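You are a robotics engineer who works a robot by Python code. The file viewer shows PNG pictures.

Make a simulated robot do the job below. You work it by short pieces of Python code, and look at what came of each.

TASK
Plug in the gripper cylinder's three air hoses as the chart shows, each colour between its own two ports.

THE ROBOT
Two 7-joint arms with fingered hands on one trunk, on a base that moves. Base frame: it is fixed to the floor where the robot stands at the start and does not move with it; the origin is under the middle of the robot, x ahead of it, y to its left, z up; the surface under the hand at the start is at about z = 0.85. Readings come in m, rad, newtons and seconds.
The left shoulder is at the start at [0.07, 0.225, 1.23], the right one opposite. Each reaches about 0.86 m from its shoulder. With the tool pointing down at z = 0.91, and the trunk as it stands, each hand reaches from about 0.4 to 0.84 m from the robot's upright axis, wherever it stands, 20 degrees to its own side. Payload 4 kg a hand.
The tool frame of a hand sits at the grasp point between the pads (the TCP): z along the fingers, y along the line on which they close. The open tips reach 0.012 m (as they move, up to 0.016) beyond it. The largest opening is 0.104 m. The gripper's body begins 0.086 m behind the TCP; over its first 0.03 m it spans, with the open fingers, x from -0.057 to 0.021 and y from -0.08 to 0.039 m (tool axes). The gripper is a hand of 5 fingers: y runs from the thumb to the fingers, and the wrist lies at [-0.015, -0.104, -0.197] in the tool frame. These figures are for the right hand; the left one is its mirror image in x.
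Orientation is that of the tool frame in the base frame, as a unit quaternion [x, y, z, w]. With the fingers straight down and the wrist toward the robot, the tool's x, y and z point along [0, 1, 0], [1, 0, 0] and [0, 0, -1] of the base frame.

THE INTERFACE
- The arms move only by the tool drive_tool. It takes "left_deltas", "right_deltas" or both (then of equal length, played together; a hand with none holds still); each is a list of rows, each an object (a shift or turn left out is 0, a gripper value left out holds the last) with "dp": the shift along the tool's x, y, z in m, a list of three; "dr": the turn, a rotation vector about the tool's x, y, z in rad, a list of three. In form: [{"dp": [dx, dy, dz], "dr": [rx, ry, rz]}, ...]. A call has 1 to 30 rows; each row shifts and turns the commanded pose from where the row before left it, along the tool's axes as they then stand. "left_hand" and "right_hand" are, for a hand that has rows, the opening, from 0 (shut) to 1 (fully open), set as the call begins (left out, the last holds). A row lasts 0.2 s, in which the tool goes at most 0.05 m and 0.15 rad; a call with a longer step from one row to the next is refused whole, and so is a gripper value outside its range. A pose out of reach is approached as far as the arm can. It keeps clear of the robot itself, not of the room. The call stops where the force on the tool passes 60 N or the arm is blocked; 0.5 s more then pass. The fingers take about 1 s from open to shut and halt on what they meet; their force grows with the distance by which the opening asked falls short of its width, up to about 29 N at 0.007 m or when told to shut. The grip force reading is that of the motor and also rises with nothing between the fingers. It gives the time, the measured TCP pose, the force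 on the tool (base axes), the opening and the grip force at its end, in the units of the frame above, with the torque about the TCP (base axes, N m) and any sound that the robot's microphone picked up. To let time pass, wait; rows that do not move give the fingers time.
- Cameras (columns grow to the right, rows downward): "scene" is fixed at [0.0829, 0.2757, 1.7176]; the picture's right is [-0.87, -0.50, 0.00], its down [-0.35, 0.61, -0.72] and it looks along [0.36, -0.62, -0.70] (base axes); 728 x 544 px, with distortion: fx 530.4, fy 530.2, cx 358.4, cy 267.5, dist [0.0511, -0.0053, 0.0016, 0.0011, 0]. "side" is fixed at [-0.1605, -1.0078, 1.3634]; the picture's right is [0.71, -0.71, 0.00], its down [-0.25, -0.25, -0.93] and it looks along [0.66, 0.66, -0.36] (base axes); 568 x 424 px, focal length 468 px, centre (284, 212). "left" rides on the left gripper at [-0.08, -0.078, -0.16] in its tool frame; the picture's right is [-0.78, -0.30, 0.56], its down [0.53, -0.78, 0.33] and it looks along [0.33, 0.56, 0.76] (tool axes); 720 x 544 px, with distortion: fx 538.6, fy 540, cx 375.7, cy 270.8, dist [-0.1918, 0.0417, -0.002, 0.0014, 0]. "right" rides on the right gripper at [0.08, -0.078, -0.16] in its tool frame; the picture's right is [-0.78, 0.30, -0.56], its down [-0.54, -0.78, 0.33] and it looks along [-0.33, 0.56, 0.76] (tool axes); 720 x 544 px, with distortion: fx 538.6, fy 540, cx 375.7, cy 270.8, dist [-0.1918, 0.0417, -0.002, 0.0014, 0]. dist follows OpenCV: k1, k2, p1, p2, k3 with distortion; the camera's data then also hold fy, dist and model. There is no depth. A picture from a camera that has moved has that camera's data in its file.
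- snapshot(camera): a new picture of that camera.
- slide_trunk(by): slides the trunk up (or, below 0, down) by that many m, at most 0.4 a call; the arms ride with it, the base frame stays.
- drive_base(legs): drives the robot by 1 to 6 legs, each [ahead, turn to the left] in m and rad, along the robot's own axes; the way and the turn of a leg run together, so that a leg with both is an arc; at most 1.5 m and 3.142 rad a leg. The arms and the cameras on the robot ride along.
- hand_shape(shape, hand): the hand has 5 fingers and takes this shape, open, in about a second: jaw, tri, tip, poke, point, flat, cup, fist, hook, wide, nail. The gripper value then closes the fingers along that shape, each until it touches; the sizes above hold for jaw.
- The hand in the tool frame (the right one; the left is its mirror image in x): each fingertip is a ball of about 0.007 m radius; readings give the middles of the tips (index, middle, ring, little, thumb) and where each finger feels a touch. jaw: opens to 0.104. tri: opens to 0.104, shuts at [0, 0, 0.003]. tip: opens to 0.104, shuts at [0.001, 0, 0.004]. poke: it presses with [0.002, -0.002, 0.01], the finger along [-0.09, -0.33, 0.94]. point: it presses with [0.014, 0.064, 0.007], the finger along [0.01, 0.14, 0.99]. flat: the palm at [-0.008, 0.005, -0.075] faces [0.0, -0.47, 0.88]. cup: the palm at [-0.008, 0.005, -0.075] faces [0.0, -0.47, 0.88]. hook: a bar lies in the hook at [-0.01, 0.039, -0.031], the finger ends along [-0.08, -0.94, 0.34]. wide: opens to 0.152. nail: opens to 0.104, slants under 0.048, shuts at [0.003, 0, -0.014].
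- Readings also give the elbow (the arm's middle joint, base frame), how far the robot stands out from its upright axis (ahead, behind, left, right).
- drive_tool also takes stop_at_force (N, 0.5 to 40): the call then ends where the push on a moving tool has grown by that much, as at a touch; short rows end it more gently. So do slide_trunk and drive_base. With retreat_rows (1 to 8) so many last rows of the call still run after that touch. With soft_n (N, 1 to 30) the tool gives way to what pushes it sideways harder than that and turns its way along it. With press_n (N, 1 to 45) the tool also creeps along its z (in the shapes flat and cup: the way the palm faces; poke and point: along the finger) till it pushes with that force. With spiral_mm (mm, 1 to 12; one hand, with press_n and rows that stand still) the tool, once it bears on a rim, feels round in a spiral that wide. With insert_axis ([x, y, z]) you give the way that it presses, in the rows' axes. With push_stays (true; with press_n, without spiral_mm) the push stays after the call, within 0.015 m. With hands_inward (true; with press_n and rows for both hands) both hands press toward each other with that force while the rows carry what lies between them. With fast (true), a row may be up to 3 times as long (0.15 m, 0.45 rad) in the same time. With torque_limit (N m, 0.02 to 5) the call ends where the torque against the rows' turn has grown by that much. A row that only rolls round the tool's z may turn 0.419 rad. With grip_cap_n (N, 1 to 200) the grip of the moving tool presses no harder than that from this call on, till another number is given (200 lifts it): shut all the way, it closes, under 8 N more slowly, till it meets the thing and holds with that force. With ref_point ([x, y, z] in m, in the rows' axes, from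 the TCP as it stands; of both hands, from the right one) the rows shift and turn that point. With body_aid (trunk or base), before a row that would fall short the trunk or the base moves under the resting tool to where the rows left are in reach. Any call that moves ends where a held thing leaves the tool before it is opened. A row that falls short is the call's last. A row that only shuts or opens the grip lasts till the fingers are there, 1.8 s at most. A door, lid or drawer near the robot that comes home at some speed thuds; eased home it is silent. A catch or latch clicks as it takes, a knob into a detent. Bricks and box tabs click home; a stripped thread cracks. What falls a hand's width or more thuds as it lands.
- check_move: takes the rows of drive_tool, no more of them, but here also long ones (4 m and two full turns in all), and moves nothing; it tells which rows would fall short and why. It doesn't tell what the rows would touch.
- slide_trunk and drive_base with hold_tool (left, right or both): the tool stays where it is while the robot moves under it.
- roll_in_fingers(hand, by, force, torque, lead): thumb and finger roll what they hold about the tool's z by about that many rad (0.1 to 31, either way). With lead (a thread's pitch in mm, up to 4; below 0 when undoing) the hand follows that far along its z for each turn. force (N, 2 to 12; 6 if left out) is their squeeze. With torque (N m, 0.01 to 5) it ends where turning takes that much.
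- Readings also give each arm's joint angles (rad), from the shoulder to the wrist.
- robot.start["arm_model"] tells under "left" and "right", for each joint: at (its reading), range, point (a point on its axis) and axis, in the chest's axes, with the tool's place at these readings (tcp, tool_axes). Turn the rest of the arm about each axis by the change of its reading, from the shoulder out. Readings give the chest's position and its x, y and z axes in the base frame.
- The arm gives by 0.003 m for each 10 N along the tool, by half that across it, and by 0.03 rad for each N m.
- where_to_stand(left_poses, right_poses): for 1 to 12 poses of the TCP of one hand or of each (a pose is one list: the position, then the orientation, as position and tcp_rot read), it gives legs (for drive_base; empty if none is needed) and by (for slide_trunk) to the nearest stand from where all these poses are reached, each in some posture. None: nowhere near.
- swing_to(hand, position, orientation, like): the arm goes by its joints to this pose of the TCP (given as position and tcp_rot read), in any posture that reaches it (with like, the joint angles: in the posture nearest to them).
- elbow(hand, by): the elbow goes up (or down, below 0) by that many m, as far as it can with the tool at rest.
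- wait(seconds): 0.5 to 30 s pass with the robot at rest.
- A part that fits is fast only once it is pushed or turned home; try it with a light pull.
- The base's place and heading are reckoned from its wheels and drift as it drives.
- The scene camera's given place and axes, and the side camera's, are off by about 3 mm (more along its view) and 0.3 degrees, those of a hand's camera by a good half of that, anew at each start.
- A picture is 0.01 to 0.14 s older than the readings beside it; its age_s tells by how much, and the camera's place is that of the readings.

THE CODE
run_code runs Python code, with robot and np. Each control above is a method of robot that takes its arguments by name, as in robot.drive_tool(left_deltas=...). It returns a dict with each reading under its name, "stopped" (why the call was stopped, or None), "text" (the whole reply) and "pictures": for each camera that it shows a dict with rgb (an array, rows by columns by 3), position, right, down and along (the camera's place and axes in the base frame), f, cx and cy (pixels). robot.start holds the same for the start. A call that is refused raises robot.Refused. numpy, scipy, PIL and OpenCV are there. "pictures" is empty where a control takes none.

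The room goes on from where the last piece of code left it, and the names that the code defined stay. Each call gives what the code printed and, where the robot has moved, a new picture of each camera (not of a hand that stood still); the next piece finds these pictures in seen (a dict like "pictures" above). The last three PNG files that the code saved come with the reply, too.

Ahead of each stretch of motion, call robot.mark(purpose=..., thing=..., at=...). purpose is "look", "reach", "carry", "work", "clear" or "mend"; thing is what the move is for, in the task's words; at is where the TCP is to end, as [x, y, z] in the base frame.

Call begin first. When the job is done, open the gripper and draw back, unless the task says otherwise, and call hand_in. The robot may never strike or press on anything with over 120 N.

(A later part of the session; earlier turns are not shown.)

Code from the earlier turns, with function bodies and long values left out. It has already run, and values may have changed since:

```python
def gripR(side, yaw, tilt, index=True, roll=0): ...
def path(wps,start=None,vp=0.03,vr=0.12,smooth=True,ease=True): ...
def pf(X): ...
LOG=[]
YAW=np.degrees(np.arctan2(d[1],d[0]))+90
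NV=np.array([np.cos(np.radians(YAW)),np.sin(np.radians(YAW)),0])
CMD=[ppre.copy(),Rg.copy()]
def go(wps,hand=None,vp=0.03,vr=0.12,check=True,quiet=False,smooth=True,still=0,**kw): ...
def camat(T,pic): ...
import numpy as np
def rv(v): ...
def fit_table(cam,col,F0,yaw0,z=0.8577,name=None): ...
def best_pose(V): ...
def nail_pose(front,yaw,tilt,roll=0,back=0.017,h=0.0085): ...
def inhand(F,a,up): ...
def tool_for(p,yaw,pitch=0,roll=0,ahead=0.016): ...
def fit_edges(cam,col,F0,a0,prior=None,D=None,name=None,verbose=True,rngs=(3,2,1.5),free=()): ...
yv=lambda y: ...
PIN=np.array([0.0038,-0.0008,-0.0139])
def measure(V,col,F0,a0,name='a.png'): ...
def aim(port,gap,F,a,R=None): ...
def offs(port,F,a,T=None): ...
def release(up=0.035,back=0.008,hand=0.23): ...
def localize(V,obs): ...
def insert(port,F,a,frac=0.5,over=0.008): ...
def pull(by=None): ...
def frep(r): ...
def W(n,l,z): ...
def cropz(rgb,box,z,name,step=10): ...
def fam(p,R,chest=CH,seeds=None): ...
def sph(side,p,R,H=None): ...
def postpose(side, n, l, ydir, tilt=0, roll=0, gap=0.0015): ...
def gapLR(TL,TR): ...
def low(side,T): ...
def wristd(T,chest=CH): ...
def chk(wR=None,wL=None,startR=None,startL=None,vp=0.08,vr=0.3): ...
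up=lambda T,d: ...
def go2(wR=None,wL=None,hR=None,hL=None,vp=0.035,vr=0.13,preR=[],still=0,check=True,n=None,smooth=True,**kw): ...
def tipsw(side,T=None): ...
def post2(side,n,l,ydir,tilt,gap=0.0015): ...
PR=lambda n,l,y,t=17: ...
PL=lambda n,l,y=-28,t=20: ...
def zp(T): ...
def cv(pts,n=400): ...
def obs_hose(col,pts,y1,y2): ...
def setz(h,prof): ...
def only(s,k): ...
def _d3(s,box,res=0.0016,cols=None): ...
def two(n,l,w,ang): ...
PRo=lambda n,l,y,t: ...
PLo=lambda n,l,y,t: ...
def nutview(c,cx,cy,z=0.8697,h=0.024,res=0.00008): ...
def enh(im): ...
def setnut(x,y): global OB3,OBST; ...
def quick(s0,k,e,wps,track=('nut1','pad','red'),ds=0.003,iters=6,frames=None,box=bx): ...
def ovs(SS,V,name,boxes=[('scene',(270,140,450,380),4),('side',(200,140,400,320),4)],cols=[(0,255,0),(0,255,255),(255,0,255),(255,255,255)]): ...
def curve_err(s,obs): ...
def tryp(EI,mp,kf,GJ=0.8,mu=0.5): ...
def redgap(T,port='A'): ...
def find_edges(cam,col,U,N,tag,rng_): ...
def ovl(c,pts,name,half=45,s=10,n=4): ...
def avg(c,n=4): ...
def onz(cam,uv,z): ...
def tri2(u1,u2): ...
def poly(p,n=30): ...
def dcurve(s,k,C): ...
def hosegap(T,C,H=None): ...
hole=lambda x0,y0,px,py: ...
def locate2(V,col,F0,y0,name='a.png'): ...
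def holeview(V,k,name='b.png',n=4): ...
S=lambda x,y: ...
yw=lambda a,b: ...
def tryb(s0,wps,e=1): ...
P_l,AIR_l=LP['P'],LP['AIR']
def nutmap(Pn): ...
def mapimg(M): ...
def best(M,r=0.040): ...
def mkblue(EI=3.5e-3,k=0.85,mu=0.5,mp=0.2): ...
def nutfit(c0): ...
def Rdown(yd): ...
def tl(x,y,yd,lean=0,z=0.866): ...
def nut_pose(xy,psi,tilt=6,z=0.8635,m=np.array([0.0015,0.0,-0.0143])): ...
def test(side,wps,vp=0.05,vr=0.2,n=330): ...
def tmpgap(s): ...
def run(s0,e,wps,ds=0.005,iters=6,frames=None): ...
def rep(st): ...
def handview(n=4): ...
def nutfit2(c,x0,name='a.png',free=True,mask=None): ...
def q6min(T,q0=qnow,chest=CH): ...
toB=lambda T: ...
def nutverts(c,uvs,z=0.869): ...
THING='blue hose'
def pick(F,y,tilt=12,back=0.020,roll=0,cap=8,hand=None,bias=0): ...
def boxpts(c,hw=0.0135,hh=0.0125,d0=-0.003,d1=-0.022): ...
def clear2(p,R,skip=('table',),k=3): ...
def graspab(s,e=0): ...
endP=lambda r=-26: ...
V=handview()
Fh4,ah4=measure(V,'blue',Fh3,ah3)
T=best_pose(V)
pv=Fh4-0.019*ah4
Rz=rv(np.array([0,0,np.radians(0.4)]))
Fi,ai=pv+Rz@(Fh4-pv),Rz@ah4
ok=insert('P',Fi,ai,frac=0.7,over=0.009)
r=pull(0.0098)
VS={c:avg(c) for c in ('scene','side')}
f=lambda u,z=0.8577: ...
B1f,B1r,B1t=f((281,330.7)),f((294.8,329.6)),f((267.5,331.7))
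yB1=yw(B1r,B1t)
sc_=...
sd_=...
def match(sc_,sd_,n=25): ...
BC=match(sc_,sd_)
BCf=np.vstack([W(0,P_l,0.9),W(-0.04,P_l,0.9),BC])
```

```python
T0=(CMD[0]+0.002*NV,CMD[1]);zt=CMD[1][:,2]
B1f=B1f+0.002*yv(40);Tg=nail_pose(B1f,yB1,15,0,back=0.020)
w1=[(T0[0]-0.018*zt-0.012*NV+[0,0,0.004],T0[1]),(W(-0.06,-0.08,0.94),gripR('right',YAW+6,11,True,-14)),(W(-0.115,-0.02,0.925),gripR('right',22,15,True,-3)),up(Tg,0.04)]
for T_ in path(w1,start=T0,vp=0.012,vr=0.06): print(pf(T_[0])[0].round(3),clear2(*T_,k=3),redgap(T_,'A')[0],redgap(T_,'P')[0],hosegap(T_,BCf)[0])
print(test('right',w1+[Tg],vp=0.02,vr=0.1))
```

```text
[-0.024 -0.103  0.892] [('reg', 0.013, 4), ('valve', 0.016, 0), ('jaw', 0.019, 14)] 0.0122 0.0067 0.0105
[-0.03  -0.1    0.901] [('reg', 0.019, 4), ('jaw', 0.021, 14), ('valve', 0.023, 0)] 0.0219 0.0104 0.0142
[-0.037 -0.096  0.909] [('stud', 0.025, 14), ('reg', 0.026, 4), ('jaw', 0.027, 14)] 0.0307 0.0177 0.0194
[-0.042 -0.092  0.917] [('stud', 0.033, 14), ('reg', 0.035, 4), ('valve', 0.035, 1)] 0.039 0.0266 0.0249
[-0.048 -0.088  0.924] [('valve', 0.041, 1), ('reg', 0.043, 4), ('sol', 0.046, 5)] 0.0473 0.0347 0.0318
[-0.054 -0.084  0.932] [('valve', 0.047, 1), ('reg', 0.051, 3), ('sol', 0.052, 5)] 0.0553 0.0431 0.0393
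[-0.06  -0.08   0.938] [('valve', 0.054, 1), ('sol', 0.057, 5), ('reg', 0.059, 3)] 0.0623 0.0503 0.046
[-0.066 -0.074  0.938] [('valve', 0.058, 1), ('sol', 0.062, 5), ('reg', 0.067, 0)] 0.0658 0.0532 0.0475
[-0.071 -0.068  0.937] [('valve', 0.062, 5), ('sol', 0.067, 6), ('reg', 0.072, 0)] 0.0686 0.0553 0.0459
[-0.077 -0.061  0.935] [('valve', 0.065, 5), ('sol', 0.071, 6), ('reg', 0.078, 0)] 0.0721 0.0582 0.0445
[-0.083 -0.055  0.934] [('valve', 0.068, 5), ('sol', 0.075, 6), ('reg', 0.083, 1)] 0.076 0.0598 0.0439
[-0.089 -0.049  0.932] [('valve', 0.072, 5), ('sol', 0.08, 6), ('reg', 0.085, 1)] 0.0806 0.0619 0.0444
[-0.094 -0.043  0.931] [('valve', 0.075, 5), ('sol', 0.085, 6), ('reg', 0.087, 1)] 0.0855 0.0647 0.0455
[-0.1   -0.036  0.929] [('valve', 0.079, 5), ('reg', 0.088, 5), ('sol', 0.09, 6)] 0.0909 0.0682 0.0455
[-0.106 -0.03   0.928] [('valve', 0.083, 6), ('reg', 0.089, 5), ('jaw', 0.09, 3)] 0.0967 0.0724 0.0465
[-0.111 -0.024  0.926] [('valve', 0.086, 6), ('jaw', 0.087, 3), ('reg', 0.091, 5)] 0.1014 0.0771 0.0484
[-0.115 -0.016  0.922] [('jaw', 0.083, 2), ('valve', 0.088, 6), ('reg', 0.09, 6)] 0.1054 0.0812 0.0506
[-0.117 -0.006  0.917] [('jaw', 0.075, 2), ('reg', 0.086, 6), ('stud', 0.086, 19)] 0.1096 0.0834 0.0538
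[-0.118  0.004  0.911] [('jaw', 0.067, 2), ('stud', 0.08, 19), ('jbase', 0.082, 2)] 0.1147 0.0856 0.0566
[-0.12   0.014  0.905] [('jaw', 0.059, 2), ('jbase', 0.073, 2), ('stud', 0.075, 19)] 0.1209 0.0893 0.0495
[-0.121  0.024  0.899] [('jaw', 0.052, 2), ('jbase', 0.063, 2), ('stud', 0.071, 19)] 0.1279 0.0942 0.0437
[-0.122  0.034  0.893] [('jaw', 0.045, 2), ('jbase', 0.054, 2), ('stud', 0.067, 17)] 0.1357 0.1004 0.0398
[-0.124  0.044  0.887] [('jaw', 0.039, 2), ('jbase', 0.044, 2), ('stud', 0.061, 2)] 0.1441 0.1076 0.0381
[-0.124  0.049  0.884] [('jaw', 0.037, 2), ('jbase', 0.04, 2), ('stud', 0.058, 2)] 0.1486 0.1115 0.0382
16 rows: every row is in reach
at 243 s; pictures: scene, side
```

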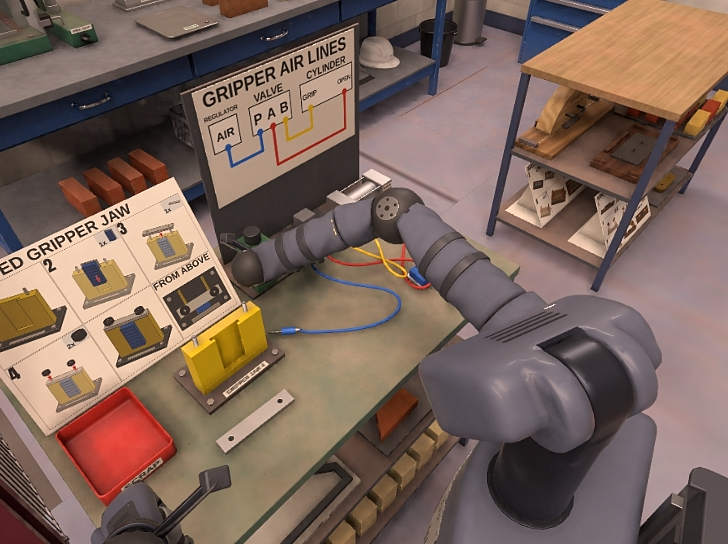

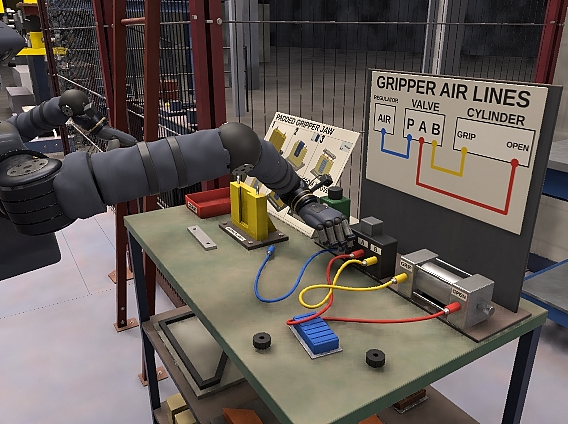

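```python
r=release(hand=0.22);print(r['right_opening'],r['right_gripper_force'],r['stopped'])
if r['right_opening']>0.019:
    robot.mark(purpose='reach',thing=THING,at=[float(x) for x in w1[-1][0]])
    r=go(w1,hand=0.24,vp=0.02,vr=0.1)
    V=handview();T=best_pose(V);print((T[0]-CMD[0])*1e3)
    c=camat(((2*T[0]+CMD[0])/3,T[1]),V['right']);tiles=[]
    for k in ('AIR',):
        try: o=holeview(V,k)
        except Exception as e: print(e)
```

```text
0.0247 0.0 None
stopped None t 247.2
  right_position [0.5544, -0.2555, 0.8824]
  right_tcp_rot [0.944, 0.302, 0.124, -0.04]
  right_contact_force [-0.1, -0.4, -1.1]
  right_torque [-0.03, 0.02, 0.02]
  right_opening 0.0261
  right_gripper_force 0.0
  right_joint angles [1.941, 0.82, -2.18, 2.026, -2.176, 1.358, -0.771]
  right_elbow [0.2944, -0.4552, 1.1877]
  chest position [0.0007, 0.0004, 1.115]
  tips [0.0026, 0.0196, -0.0143] [0.0039, -0.0216, -0.0153]
  > right joints allow a turn about the tool's z of: [4.538, -1.396]
  cmd [ 0.5554 -0.2542  0.8839] read-cmd mm [-1.  -1.3 -1.5] rot [0.3 0.7 3.1]
[-0.996  -1.6688 -0.4047]
AIR [369.1882  77.5879] 344 52 best-cmd [-1.  -1.7 -0.4]
at 247 s; pictures: scene, right, side, b.png
```

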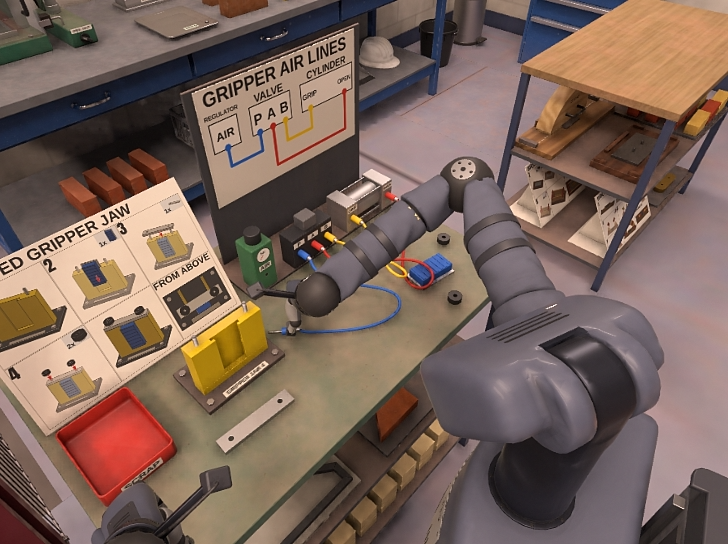

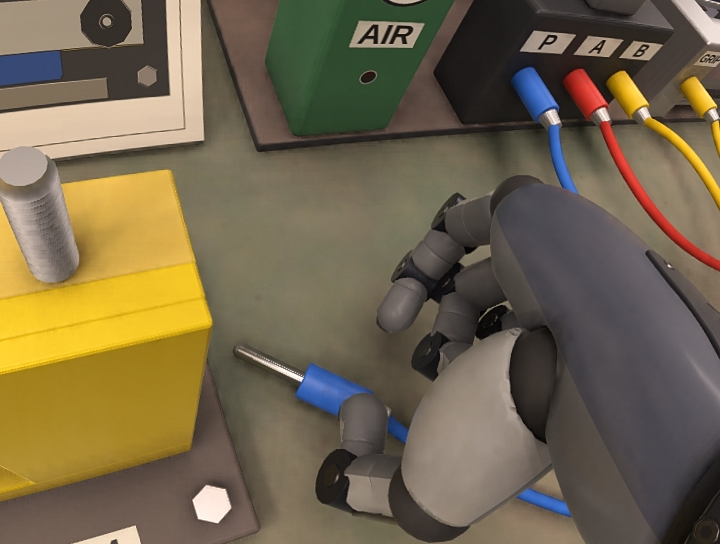

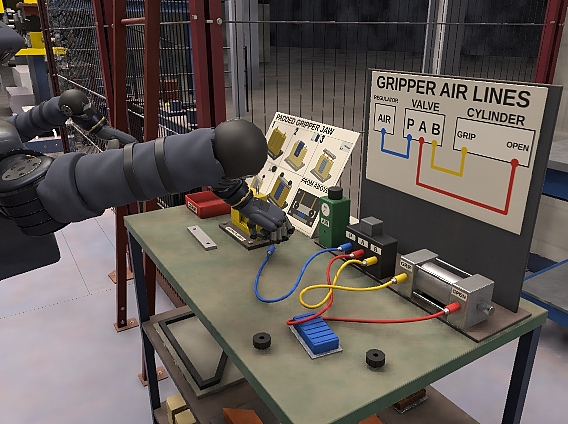

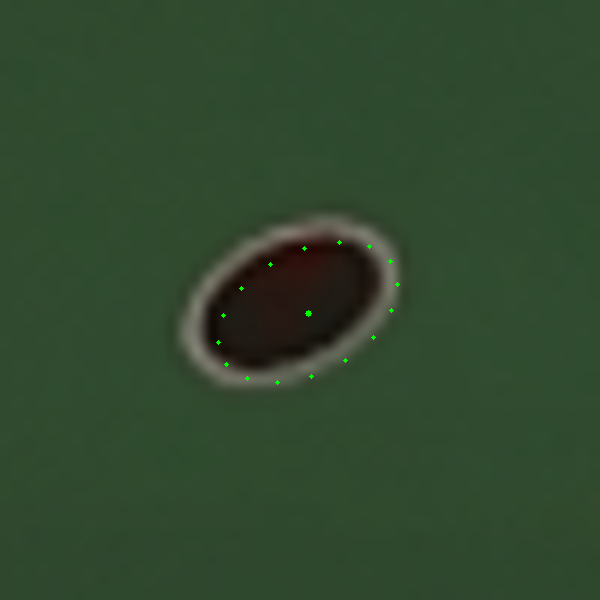

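```python
localize(V,[('AIR',hole(*o,291,301),0.5)])
c=camat(CMD,V['right']);F,y=fit_table(c,'blue',B1f,yB1)
Ff,af,_=fit_edges(c,'blue',F,yv(y),rngs=(4,3,2,1.5));print('free',Ff,'pitch %.1f yaw %.1f'%(np.degrees(np.arcsin(af[2])),np.degrees(np.arctan2(af[1],af[0]))))
FB1,aB1,_=fit_edges(c,'blue',Ff,af,lambda F,a:[(F[2]-0.8577)/5e-4],name='a.png',rngs=(3,2,1.5));yB1=np.degrees(np.arctan2(aB1[1],aB1[0]));print(FB1,yB1,np.degrees(aB1[2]))
print(clear2(*nail_pose(FB1,yB1,14,0,back=0.020),k=4))
```

```text
shift mm [-0.6 -0.3 -0.1  0.1  0.  -0.4] vs cmd [-1.2 -1.5 -0.4]
   res {np.str_('bs'): (0.11, 5), np.str_('fr'): (0.11, 7), np.str_('ps'): (-0.31, 4), np.str_('rr'): (0.05, 1)} cost 15.1 {}
free [ 0.5701 -0.2462  0.8422] pitch 9.5 yaw 45.2
   res {np.str_('bs'): (-0.17, 7), np.str_('fr'): (0.14, 6), np.str_('ps'): (0.08, 10), np.str_('rr'): (0.04, 1)} cost 19.9 {}
origin 177 297
[ 0.5689 -0.2408  0.8577] 46.29983370998555 16.719465815676962
[('jbase', 0.019, 2), ('stud', 0.043, 15), ('jaw', 0.045, 2), ('reg', 0.075, 6)]
at 247 s; pictures: a.png
```

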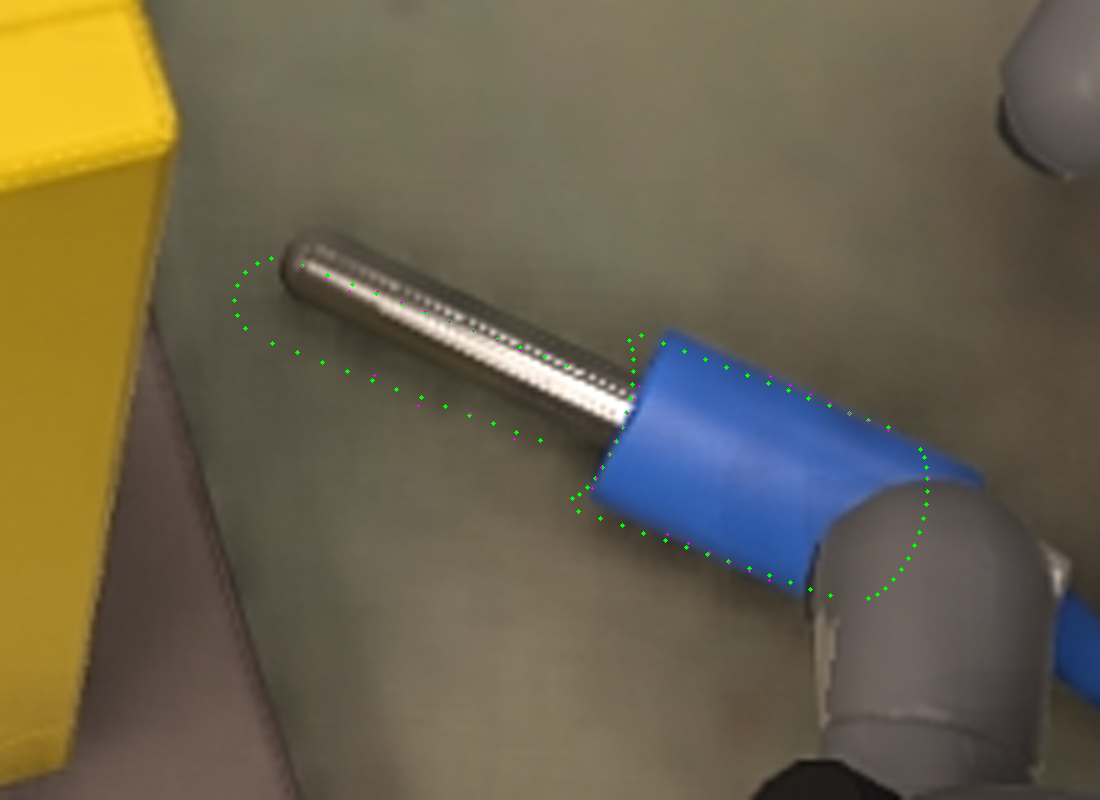

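```python
F=onz(c,(303.0,379.0),0.8577)
for zt_ in (0.853,0.855,0.8577): print(zt_,np.linalg.norm(onz(c,(240.2,350.2),zt_)-F))
a=onz(c,(240.2,350.2),0.854)-F;a/=np.linalg.norm(a)
Ff,af,_=fit_edges(c,'blue',F,a,rngs=(2,1.5));print('free',Ff,'pitch %.1f yaw %.1f'%(np.degrees(np.arcsin(af[2])),np.degrees(np.arctan2(af[1],af[0]))))
FB1,aB1,_=fit_edges(c,'blue',F,a,lambda F,a:[(F[2]-0.8575)/5e-4],name='a.png',rngs=(2,1.5,1.5));yB1=np.degrees(np.arctan2(aB1[1],aB1[0]));print(FB1,yB1,np.degrees(aB1[2]),B1f)
print(clear2(*nail_pose(FB1,yB1,14,0,back=0.020),k=4))
```

```text
0.853 0.027747222267730985
0.855 0.02735639306927354
0.8577 0.02708792343156785
   res {np.str_('bs'): (-0.01, 22), np.str_('fr'): (-0.01, 15), np.str_('ps'): (-0.13, 20), np.str_('rr'): (0.33, 2)} cost 4.0 {}
free [ 0.5676 -0.2435  0.8578] pitch -1.8 yaw 34.2
   res {np.str_('bs'): (-0.02, 22), np.str_('fr'): (0.02, 15), np.str_('ps'): (-0.24, 20), np.str_('rr'): (0.28, 2)} cost 5.3 {}
origin 184 295
[ 0.5676 -0.2436  0.8576] 34.10715579059424 -2.029008176575598 [ 0.5706 -0.2424  0.8577]
[('jbase', 0.011, 2), ('stud', 0.031, 15), ('jaw', 0.039, 2), ('reg', 0.086, 6)]
at 247 s; pictures: a.png
```

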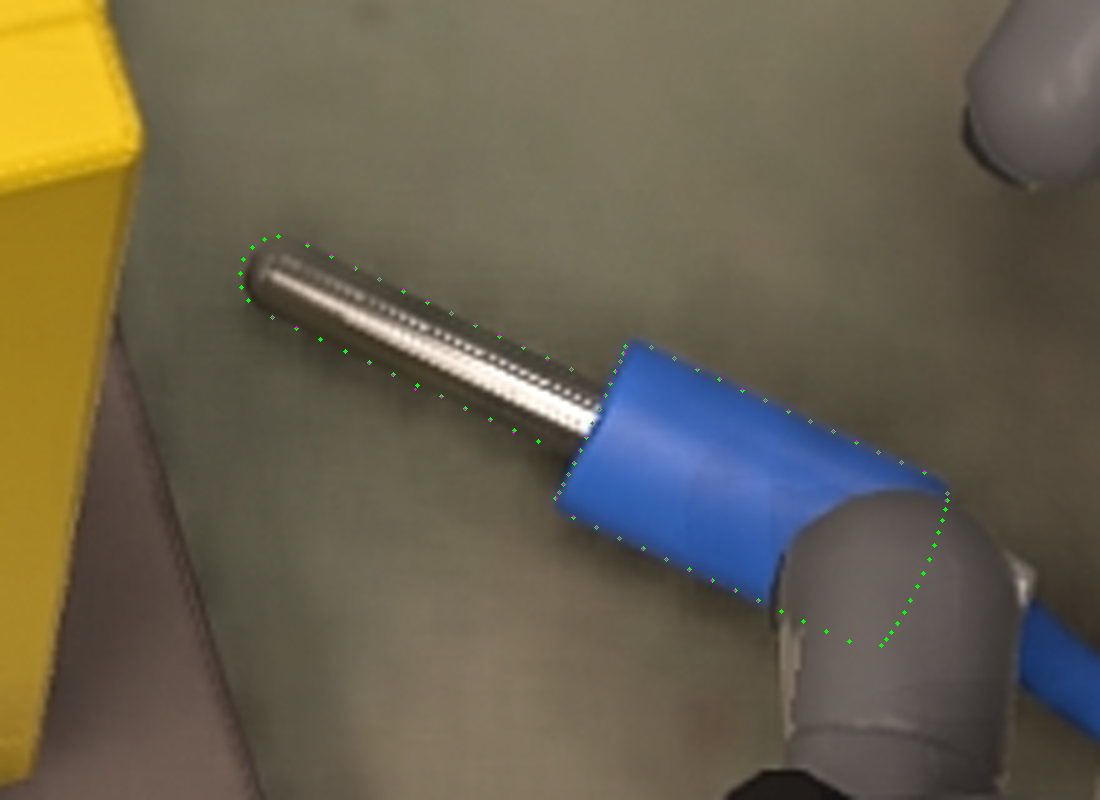

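```python
for t_ in (6,10,14,18):
    a_=np.array([np.cos(np.radians(t_)),0,np.sin(np.radians(t_))]);HOLD=inhand(PIN+0.019*a_,a_,np.array([0,0,-1.]))
    print(t_,[(r_,clear2(*tool_for(W(-0.012,0,0.9),YAW,0,r_),k=3)) for r_ in (0,10)])
r=pick(FB1,yB1,tilt=16)
V=handview();Tg=nail_pose(FB1,yB1,16,0,back=0.020)
F0=Tg[1].T@(FB1-Tg[0]);a0=Tg[1].T@yv(yB1)
Fh,ah=measure(V,'blue',F0,a0)
```

```text
6 [(0, [('reg', 0.002, 7), ('knob', 0.017, 7), ('valve', 0.021, 6)]), (10, [('reg', 0.003, 7), ('valve', 0.019, 6), ('knob', 0.02, 4)])]
10 [(0, [('reg', 0.006, 7), ('knob', 0.021, 7), ('valve', 0.022, 6)]), (10, [('reg', 0.007, 7), ('valve', 0.02, 6), ('knob', 0.024, 1)])]
14 [(0, [('reg', 0.009, 0), ('valve', 0.024, 6), ('knob', 0.024, 1)]), (10, [('reg', 0.009, 0), ('valve', 0.021, 6), ('knob', 0.024, 1)])]
18 [(0, [('reg', 0.009, 1), ('jaw', 0.024, 13), ('knob', 0.024, 1)]), (10, [('reg', 0.009, 0), ('valve', 0.022, 6), ('knob', 0.024, 1)])]
touch [0.5517, -0.2535, 0.8426] [ 0.5523 -0.2548  0.8439] [None, [-0.0109, 0.0011, -0.0239], None, None, None] stopped in row 10 (right hand): the force on the tool changed by as much as was asked; the commanded pose now lies on the row's line, as far along as the tool got 0.0262
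stopped None t 252.4
  right_position [0.5517, -0.2531, 0.8423]
  right_tcp_rot [0.946, 0.294, 0.133, -0.04]
  right_contact_force [0.4, -0.5, 3.1]
  right_torque [-0.02, -0.01, 0.01]
  right_opening 0.0098
  right_gripper_force 8.2
  right_joint angles [1.843, 0.801, -2.201, 2.011, -2.281, 1.335, -0.672]
  right_elbow [0.3051, -0.4515, 1.1678]
  chest position [0.0004, 0.0007, 1.115]
  tips [0.0034, 0.0111, -0.0141] [0.0027, -0.0144, -0.0162]
  > right_mean force: [0.19, -0.05, 2.89]
  > right_touch: [[0.0016, 0.0083, -0.013], -, -, -, [0.0025, -0.0086, -0.0153]]
  > right joints allow a turn about the tool's z of: [4.363, -1.571]
F [ 0.0214 -0.001  -0.0084] tip [ 0.0469 -0.0017  0.0003] pinch [ 0.0034 -0.0006 -0.0146] tilt 18.9 yaw -1.4
F [ 0.0215 -0.0011 -0.0085] tip [ 0.0469 -0.0018  0.0001] pinch [ 0.0035 -0.0006 -0.0146] tilt 18.8 yaw -1.5
   res {np.str_('bs'): (-0.12, 19), np.str_('fr'): (-0.02, 15), np.str_('ps'): (0.02, 16), np.str_('rr'): (0.01, 15)} cost 6.9 {}
origin 208 257
F [ 0.0214 -0.001  -0.0084] tip [ 0.0469 -0.0017  0.0003] pinch [ 0.0035 -0.0005 -0.0146] tilt 18.9 yaw -1.5
at 252 s; pictures: scene, right, side, a.png
```

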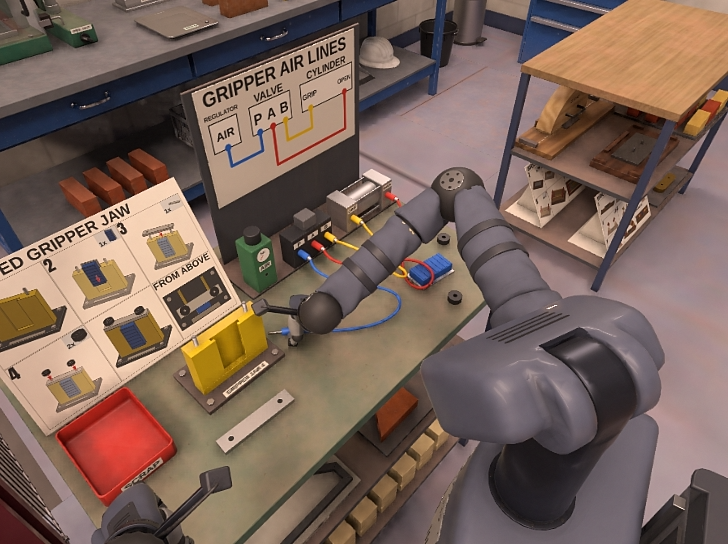

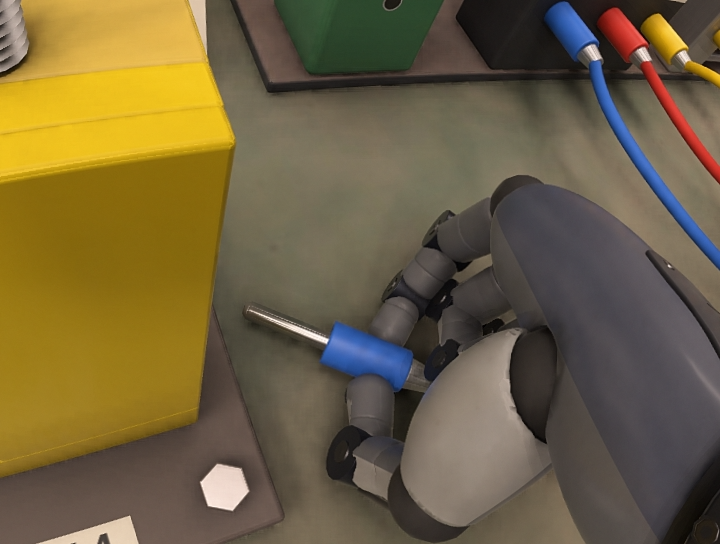

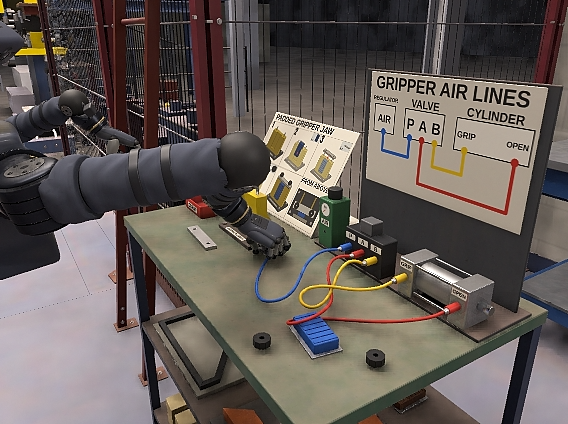

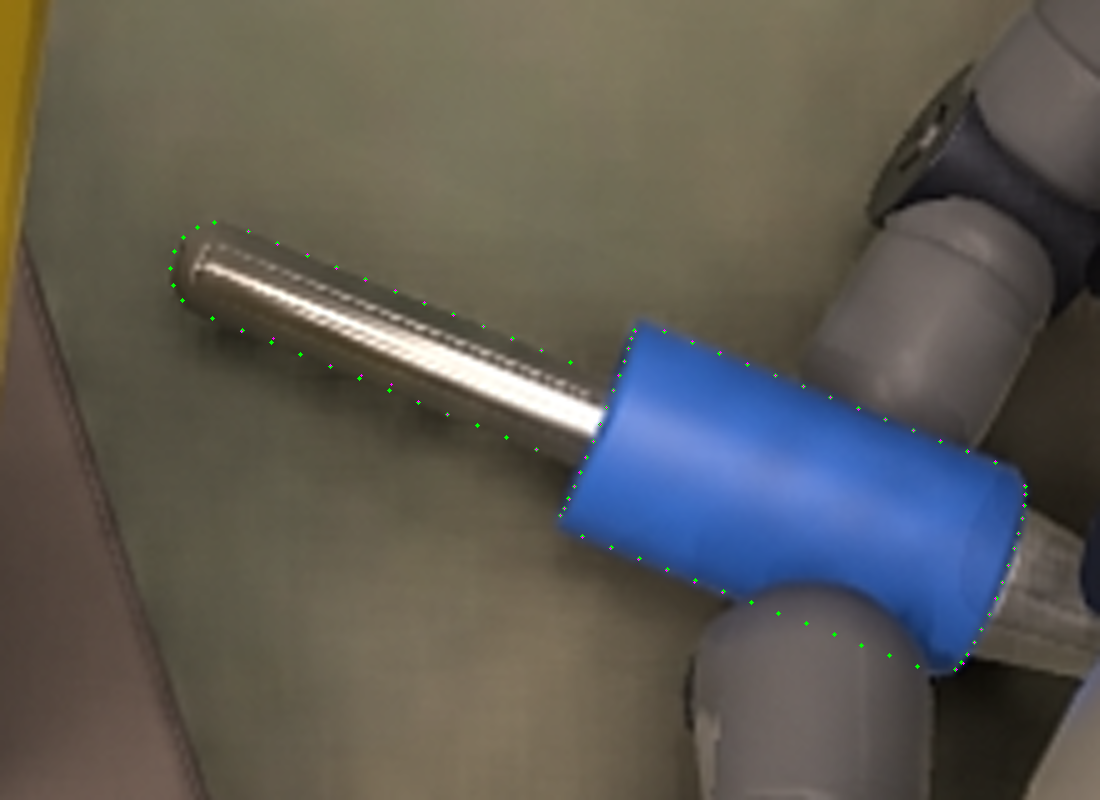

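```python
HOLD=inhand(Fh,ah,CMD[1].T@np.array([0,0,1.]))
pc=CMD[0]+CMD[1]@(Fh-0.016*ah)
w=[up(CMD,0.028),tool_for(W(-0.105,0.02,0.90),10,0,3),tool_for(W(-0.072,0.0,0.902),YAW,0,5)]
pre=[up(CMD,0.004),up(CMD,0.011)]
ps=pre+path(w,start=pre[-1],vp=0.015,vr=0.09)
cl_=[clear2(*T_,k=1)[0] for T_ in ps];print(cl_,[hosegap(T_,BCf[:12])[0] for T_ in ps])
assert min(c_[1] for c_ in cl_)>0.008
robot.mark(purpose='carry',thing=THING,at=[float(x) for x in w[-1][0]])
r=go2(wR=w,preR=pre,vp=0.015,vr=0.09,grip_cap_n=16)
V=handview();Fh2,ah2=measure(V,'blue',Fh,ah);o=holeview(V,'AIR');offs('AIR',Fh2,ah2)
```

```text
[('jbase', 0.012, 2), ('jbase', 0.015, 2), ('jbase', 0.02, 2), ('jbase', 0.029, 2), ('jbase', 0.033, 2), ('jaw', 0.036, 2), ('jaw', 0.037, 2), ('jaw', 0.039, 2), ('jaw', 0.042, 2), ('jaw', 0.041, 11), ('jaw', 0.037, 11), ('jaw', 0.034, 11), ('jaw', 0.032, 13), ('jaw', 0.031, 13)] [0.0773, 0.0772, 0.0775, 0.0768, 0.0717, 0.0644, 0.0577, 0.0517, 0.0463, 0.0415, 0.037, 0.033, 0.0295, 0.0278]
right [0.5929, -0.3107, 0.8868] err mm [-0.9  2.  -0.3] rot [ 3.  1. -5.] F [0.2, 0.1, -0.9] nail 0.0093 q [1.829, 0.67, -2.059, 1.604, -1.854, 1.662, -0.274] elbow [0.3349, -0.4144, 1.1721]
left [0.4211, 0.1692, 0.9992] err mm [ 1.1 -0.8 -0.8] rot [-5.  6. -9.] F [0.5, -0.2, -0.5] tip 0.0463 q [1.271, 1.131, -0.918, 2.382, 1.328, -1.405, 1.038] elbow [0.2228, 0.5166, 1.0769]
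rows 14 stopped None t 255.6 [] [0.0002, 0.0005, 1.1129]
F [ 0.0217 -0.0017 -0.0091] tip [ 0.0474 -0.0033 -0.0015] pinch [ 0.0035 -0.0006 -0.0145] tilt 16.4 yaw -3.5
F [ 0.0217 -0.0018 -0.0092] tip [ 0.0475 -0.0034 -0.0017] pinch [ 0.0035 -0.0006 -0.0146] tilt 16.3 yaw -3.5
   res {np.str_('bs'): (-0.1, 19), np.str_('fr'): (-0.01, 15), np.str_('ps'): (0.18, 22), np.str_('rr'): (-0.02, 15)} cost 5.5 {}
origin 207 258
F [ 0.0217 -0.0017 -0.0092] tip [ 0.0475 -0.0034 -0.0016] pinch [ 0.0035 -0.0006 -0.0145] tilt 16.4 yaw -3.5
AIR [169.7934 277.704 ] 144 252 best-cmd [0.1 0.7 0.1]
tip n,l,z mm [-26.7   1.8   4.2] dir l,z deg [1.8 2.6]
at 256 s; pictures: scene, right, side, a.png, b.png
```

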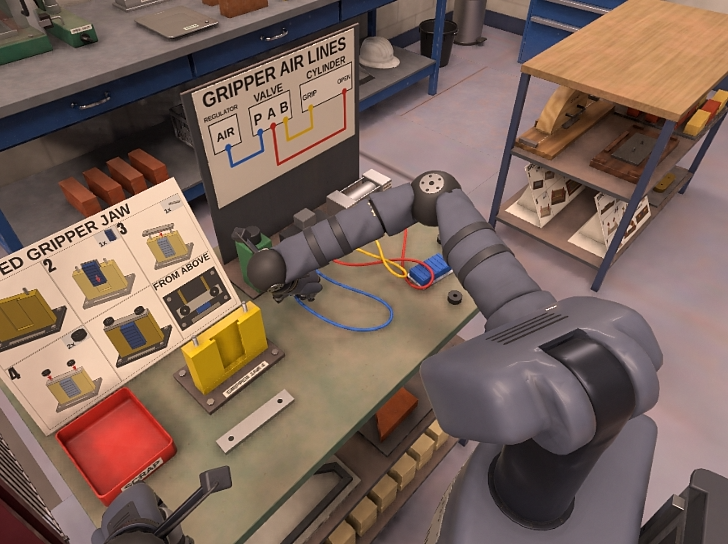

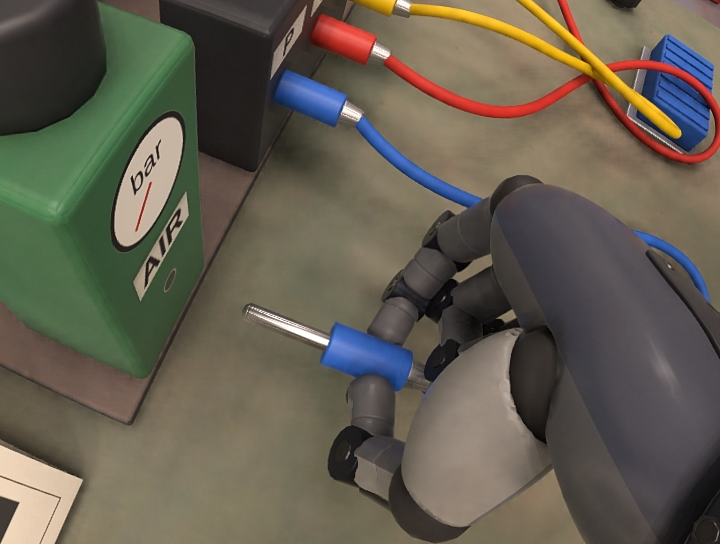

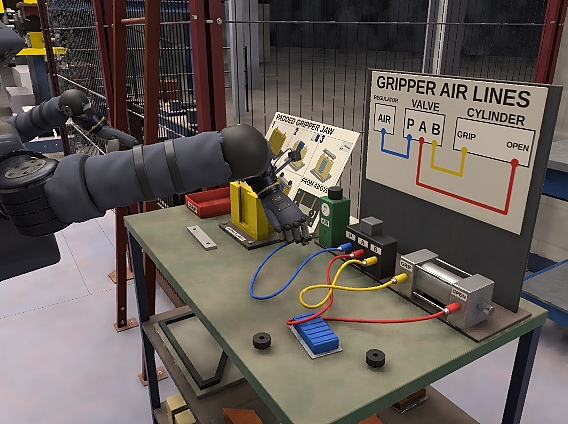

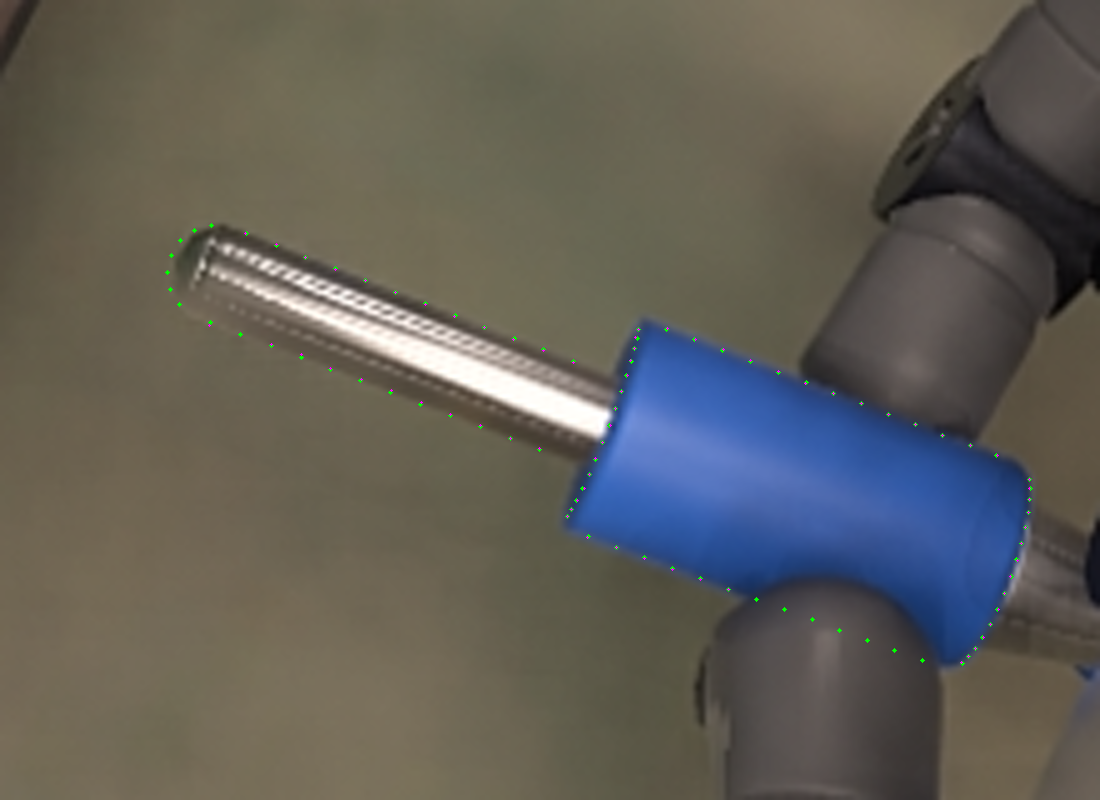

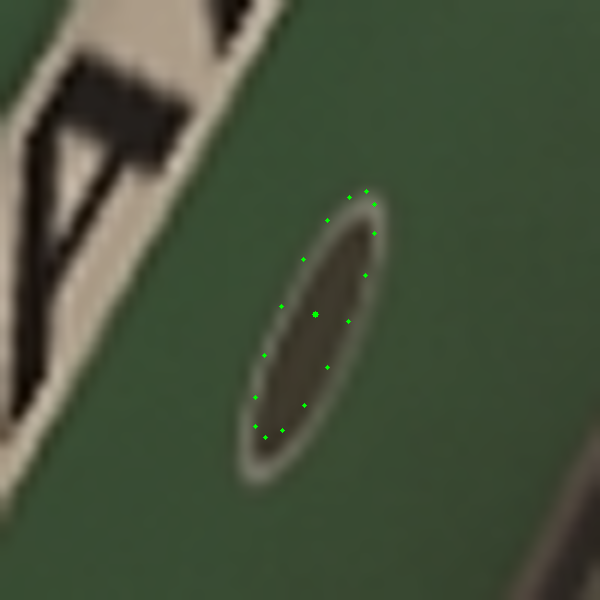

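```python
localize(V,[('AIR',hole(*o,314,338),0.5)])
Th=aim('AIR',-0.034,Fh2,ah2);print('home',clear2(*Th,k=4),redgap(Th,'P'))
Ta=aim('AIR',0.007,Fh2,ah2)
robot.mark(purpose='carry',thing=THING,at=[float(x) for x in Ta[0]])
r=go([Ta],vp=0.006,vr=0.04,quiet=True);frep(r)
V=handview();Fh3,ah3=measure(V,'blue',Fh2,ah2);o=holeview(V,'AIR');offs('AIR',Fh3,ah3)
```

```text
shift mm [ 0.1 -0.6  0.2  0.  -0.1 -0.2] vs cmd [ 0.2 -0.1  0.3]
home [('reg', 0.007, 0), ('knob', 0.022, 0), ('valve', 0.025, 6), ('jaw', 0.037, 13)] (0.0336, 6)
F n,l,z [-0.6  0.4 -0.1] torque [-0.01, -0.04, -0.01] err mm [ 0.5  0.9 -1.2] grip 7.4 None []
F [ 0.0212 -0.0017 -0.0083] tip [ 0.0467 -0.0037 -0.0001] pinch [ 0.0031 -0.0002 -0.014 ] tilt 17.6 yaw -4.3
F [ 0.021  -0.0014 -0.0079] tip [ 0.0465 -0.0034  0.0004] pinch [ 0.0029 -0.0001 -0.0137] tilt 18.0 yaw -4.1
   res {np.str_('bs'): (0.05, 12), np.str_('fr'): (-0.0, 15), np.str_('ps'): (0.39, 7), np.str_('rr'): (-0.01, 15)} cost 18.2 {}
origin 207 259
F [ 0.0212 -0.0017 -0.0082] tip [ 0.0467 -0.0036 -0.0001] pinch [ 0.0031 -0.0002 -0.014 ] tilt 17.7 yaw -4.3
AIR [220.3947 300.1842] 195 275 best-cmd [-0.1  0.1 -0.1]
tip n,l,z mm [-7.3  0.5 -1.7] dir l,z deg [ 0.9 -1.2]
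at 257 s; pictures: scene, right, side, a.png, b.png
```

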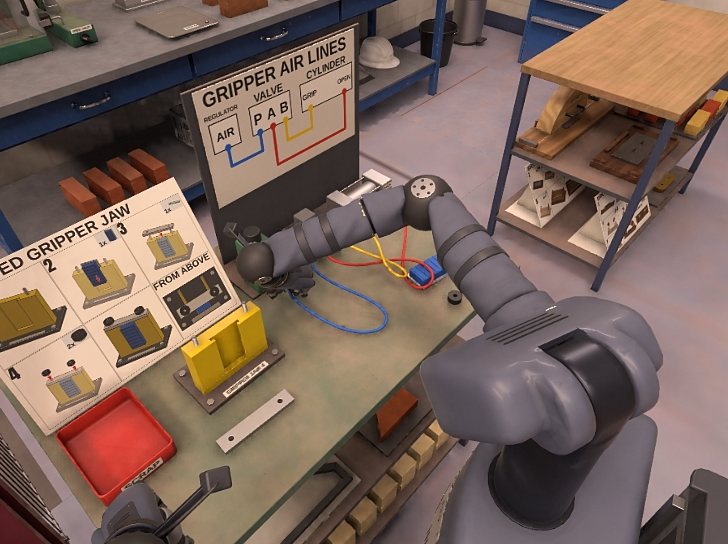

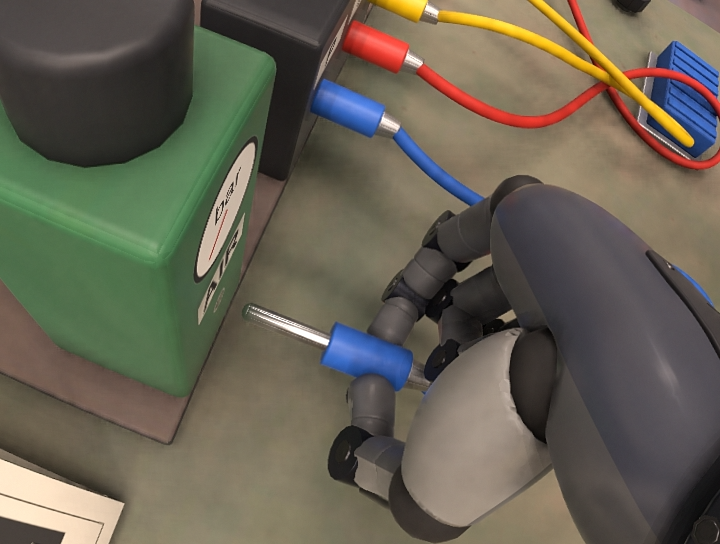

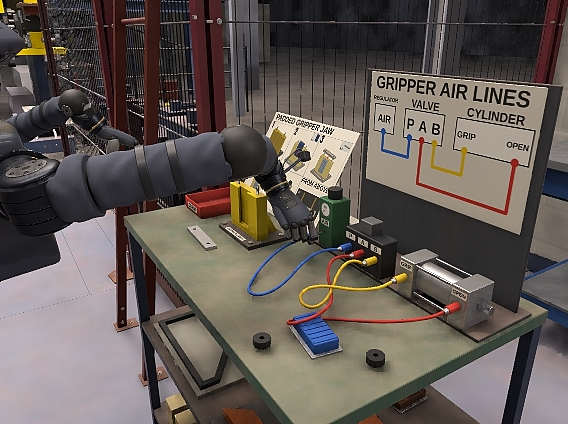

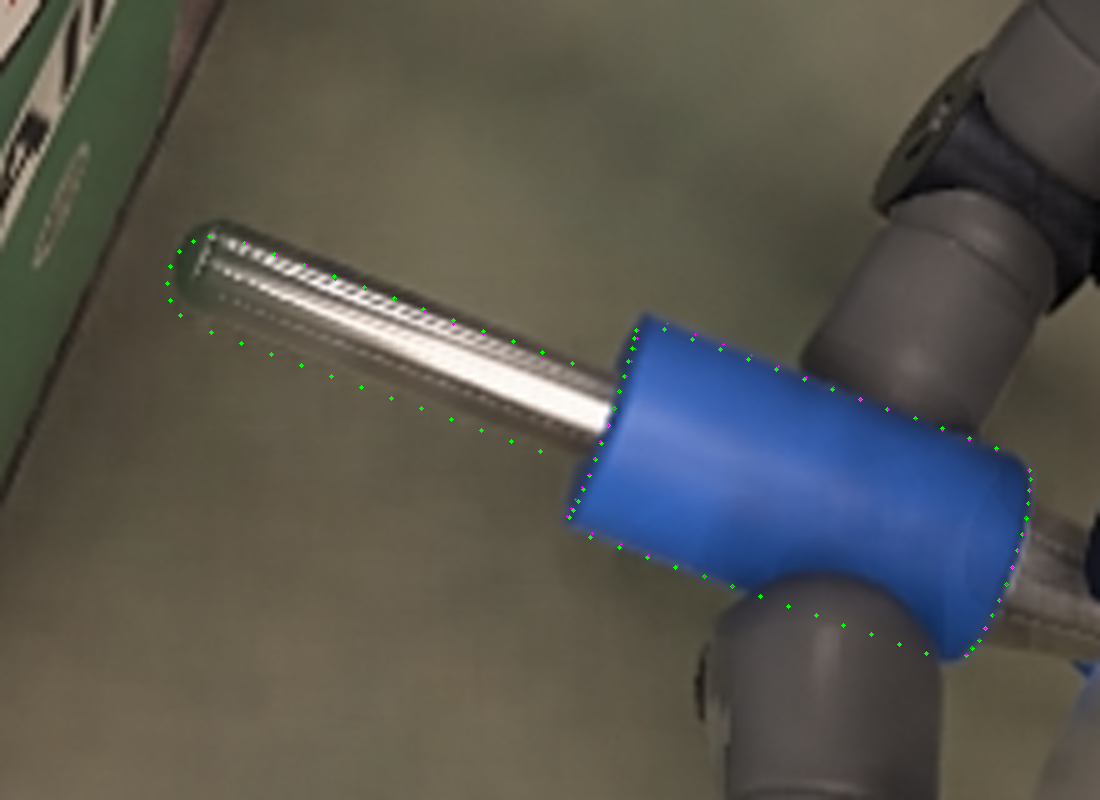

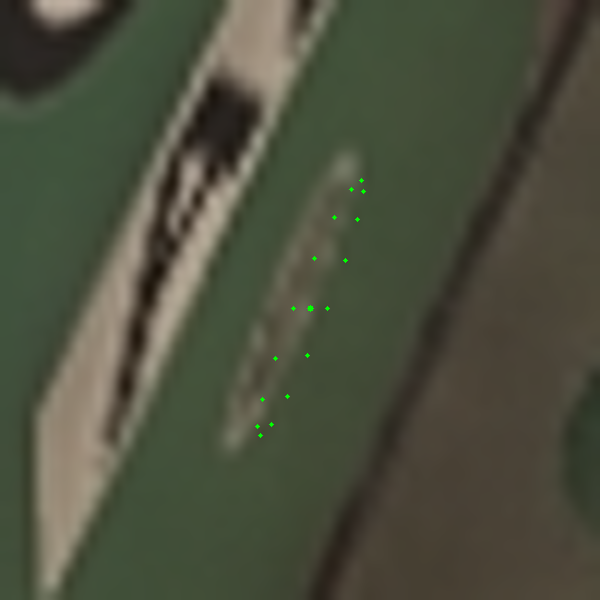

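```python
localize(V,[('AIR',hole(*o,290,302),0.5)])
offs('AIR',Fh2,ah2)
ok=insert('AIR',Fh2,ah2,frac=0.6,over=0.009)
print(ok);frep(LOG[-1]);print(LOG[-1].get('right_touch'))
```

```text
shift mm [-0.5  0.1 -0.  -0.  -0.  -0. ] vs cmd [-0.6  0.1 -0.1]
tip n,l,z mm [-7.7  0.1  0.1] dir l,z deg [0.1 0.3]
stage 1 None depth 0.0099 [-1.6, 0.7, 0.5] 7.2
stage 2 None depth 0.0313 [-16.5, 3.6, -1.3] 28.5 ['heard: snap']
True
F n,l,z [-16.9  -0.3  -1.3] torque [-0.04, -0.25, -0.07] err mm [-7.8  0.8  0.1] grip 28.5 None ['heard: snap']
[[0.0029, 0.0074, -0.0147], None, None, None, [0.0017, -0.0079, -0.016]]
at 263 s; pictures: scene, right, side
```

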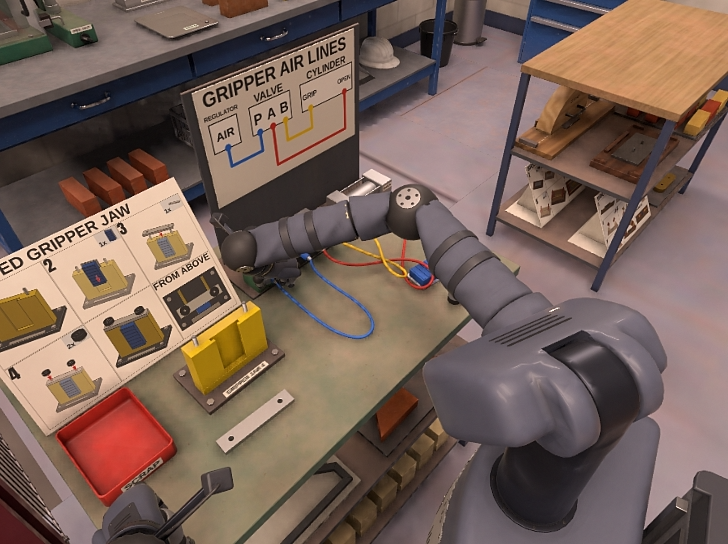

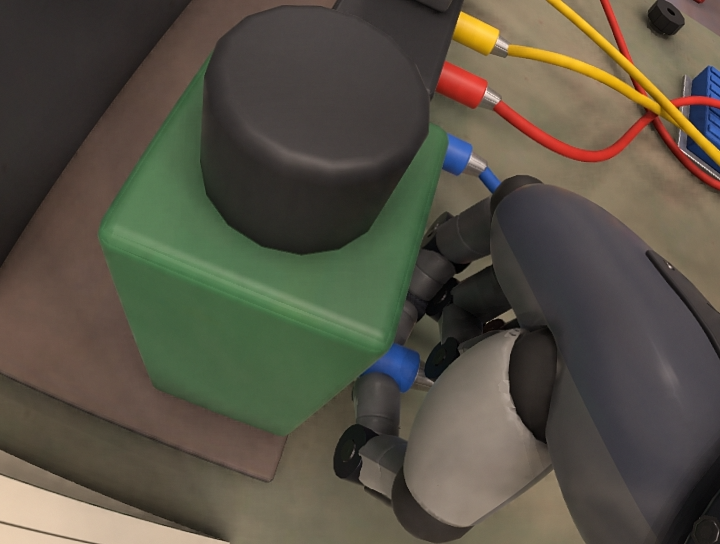

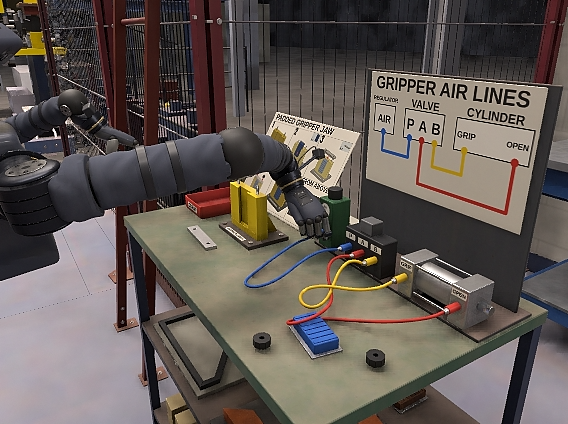

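```python
r=pull(0.0118);frep(r)
VS={c:avg(c) for c in ('scene','side')}
cropz(VS['scene']['rgb'],(280,260,480,360),8,'a.png');cropz(VS['side']['rgb'],(230,225,350,360),9,'b.png')
```

```text
pull N 4.6 hand ahead of cmd mm 3.0 None
F n,l,z [ 4.6 -0.4 -0. ] torque [0.01, 0.06, 0.04] err mm [ 3.   0.7 -1.5] grip 28.5 None []
at 264 s; pictures: scene, side, a.png, b.png
```

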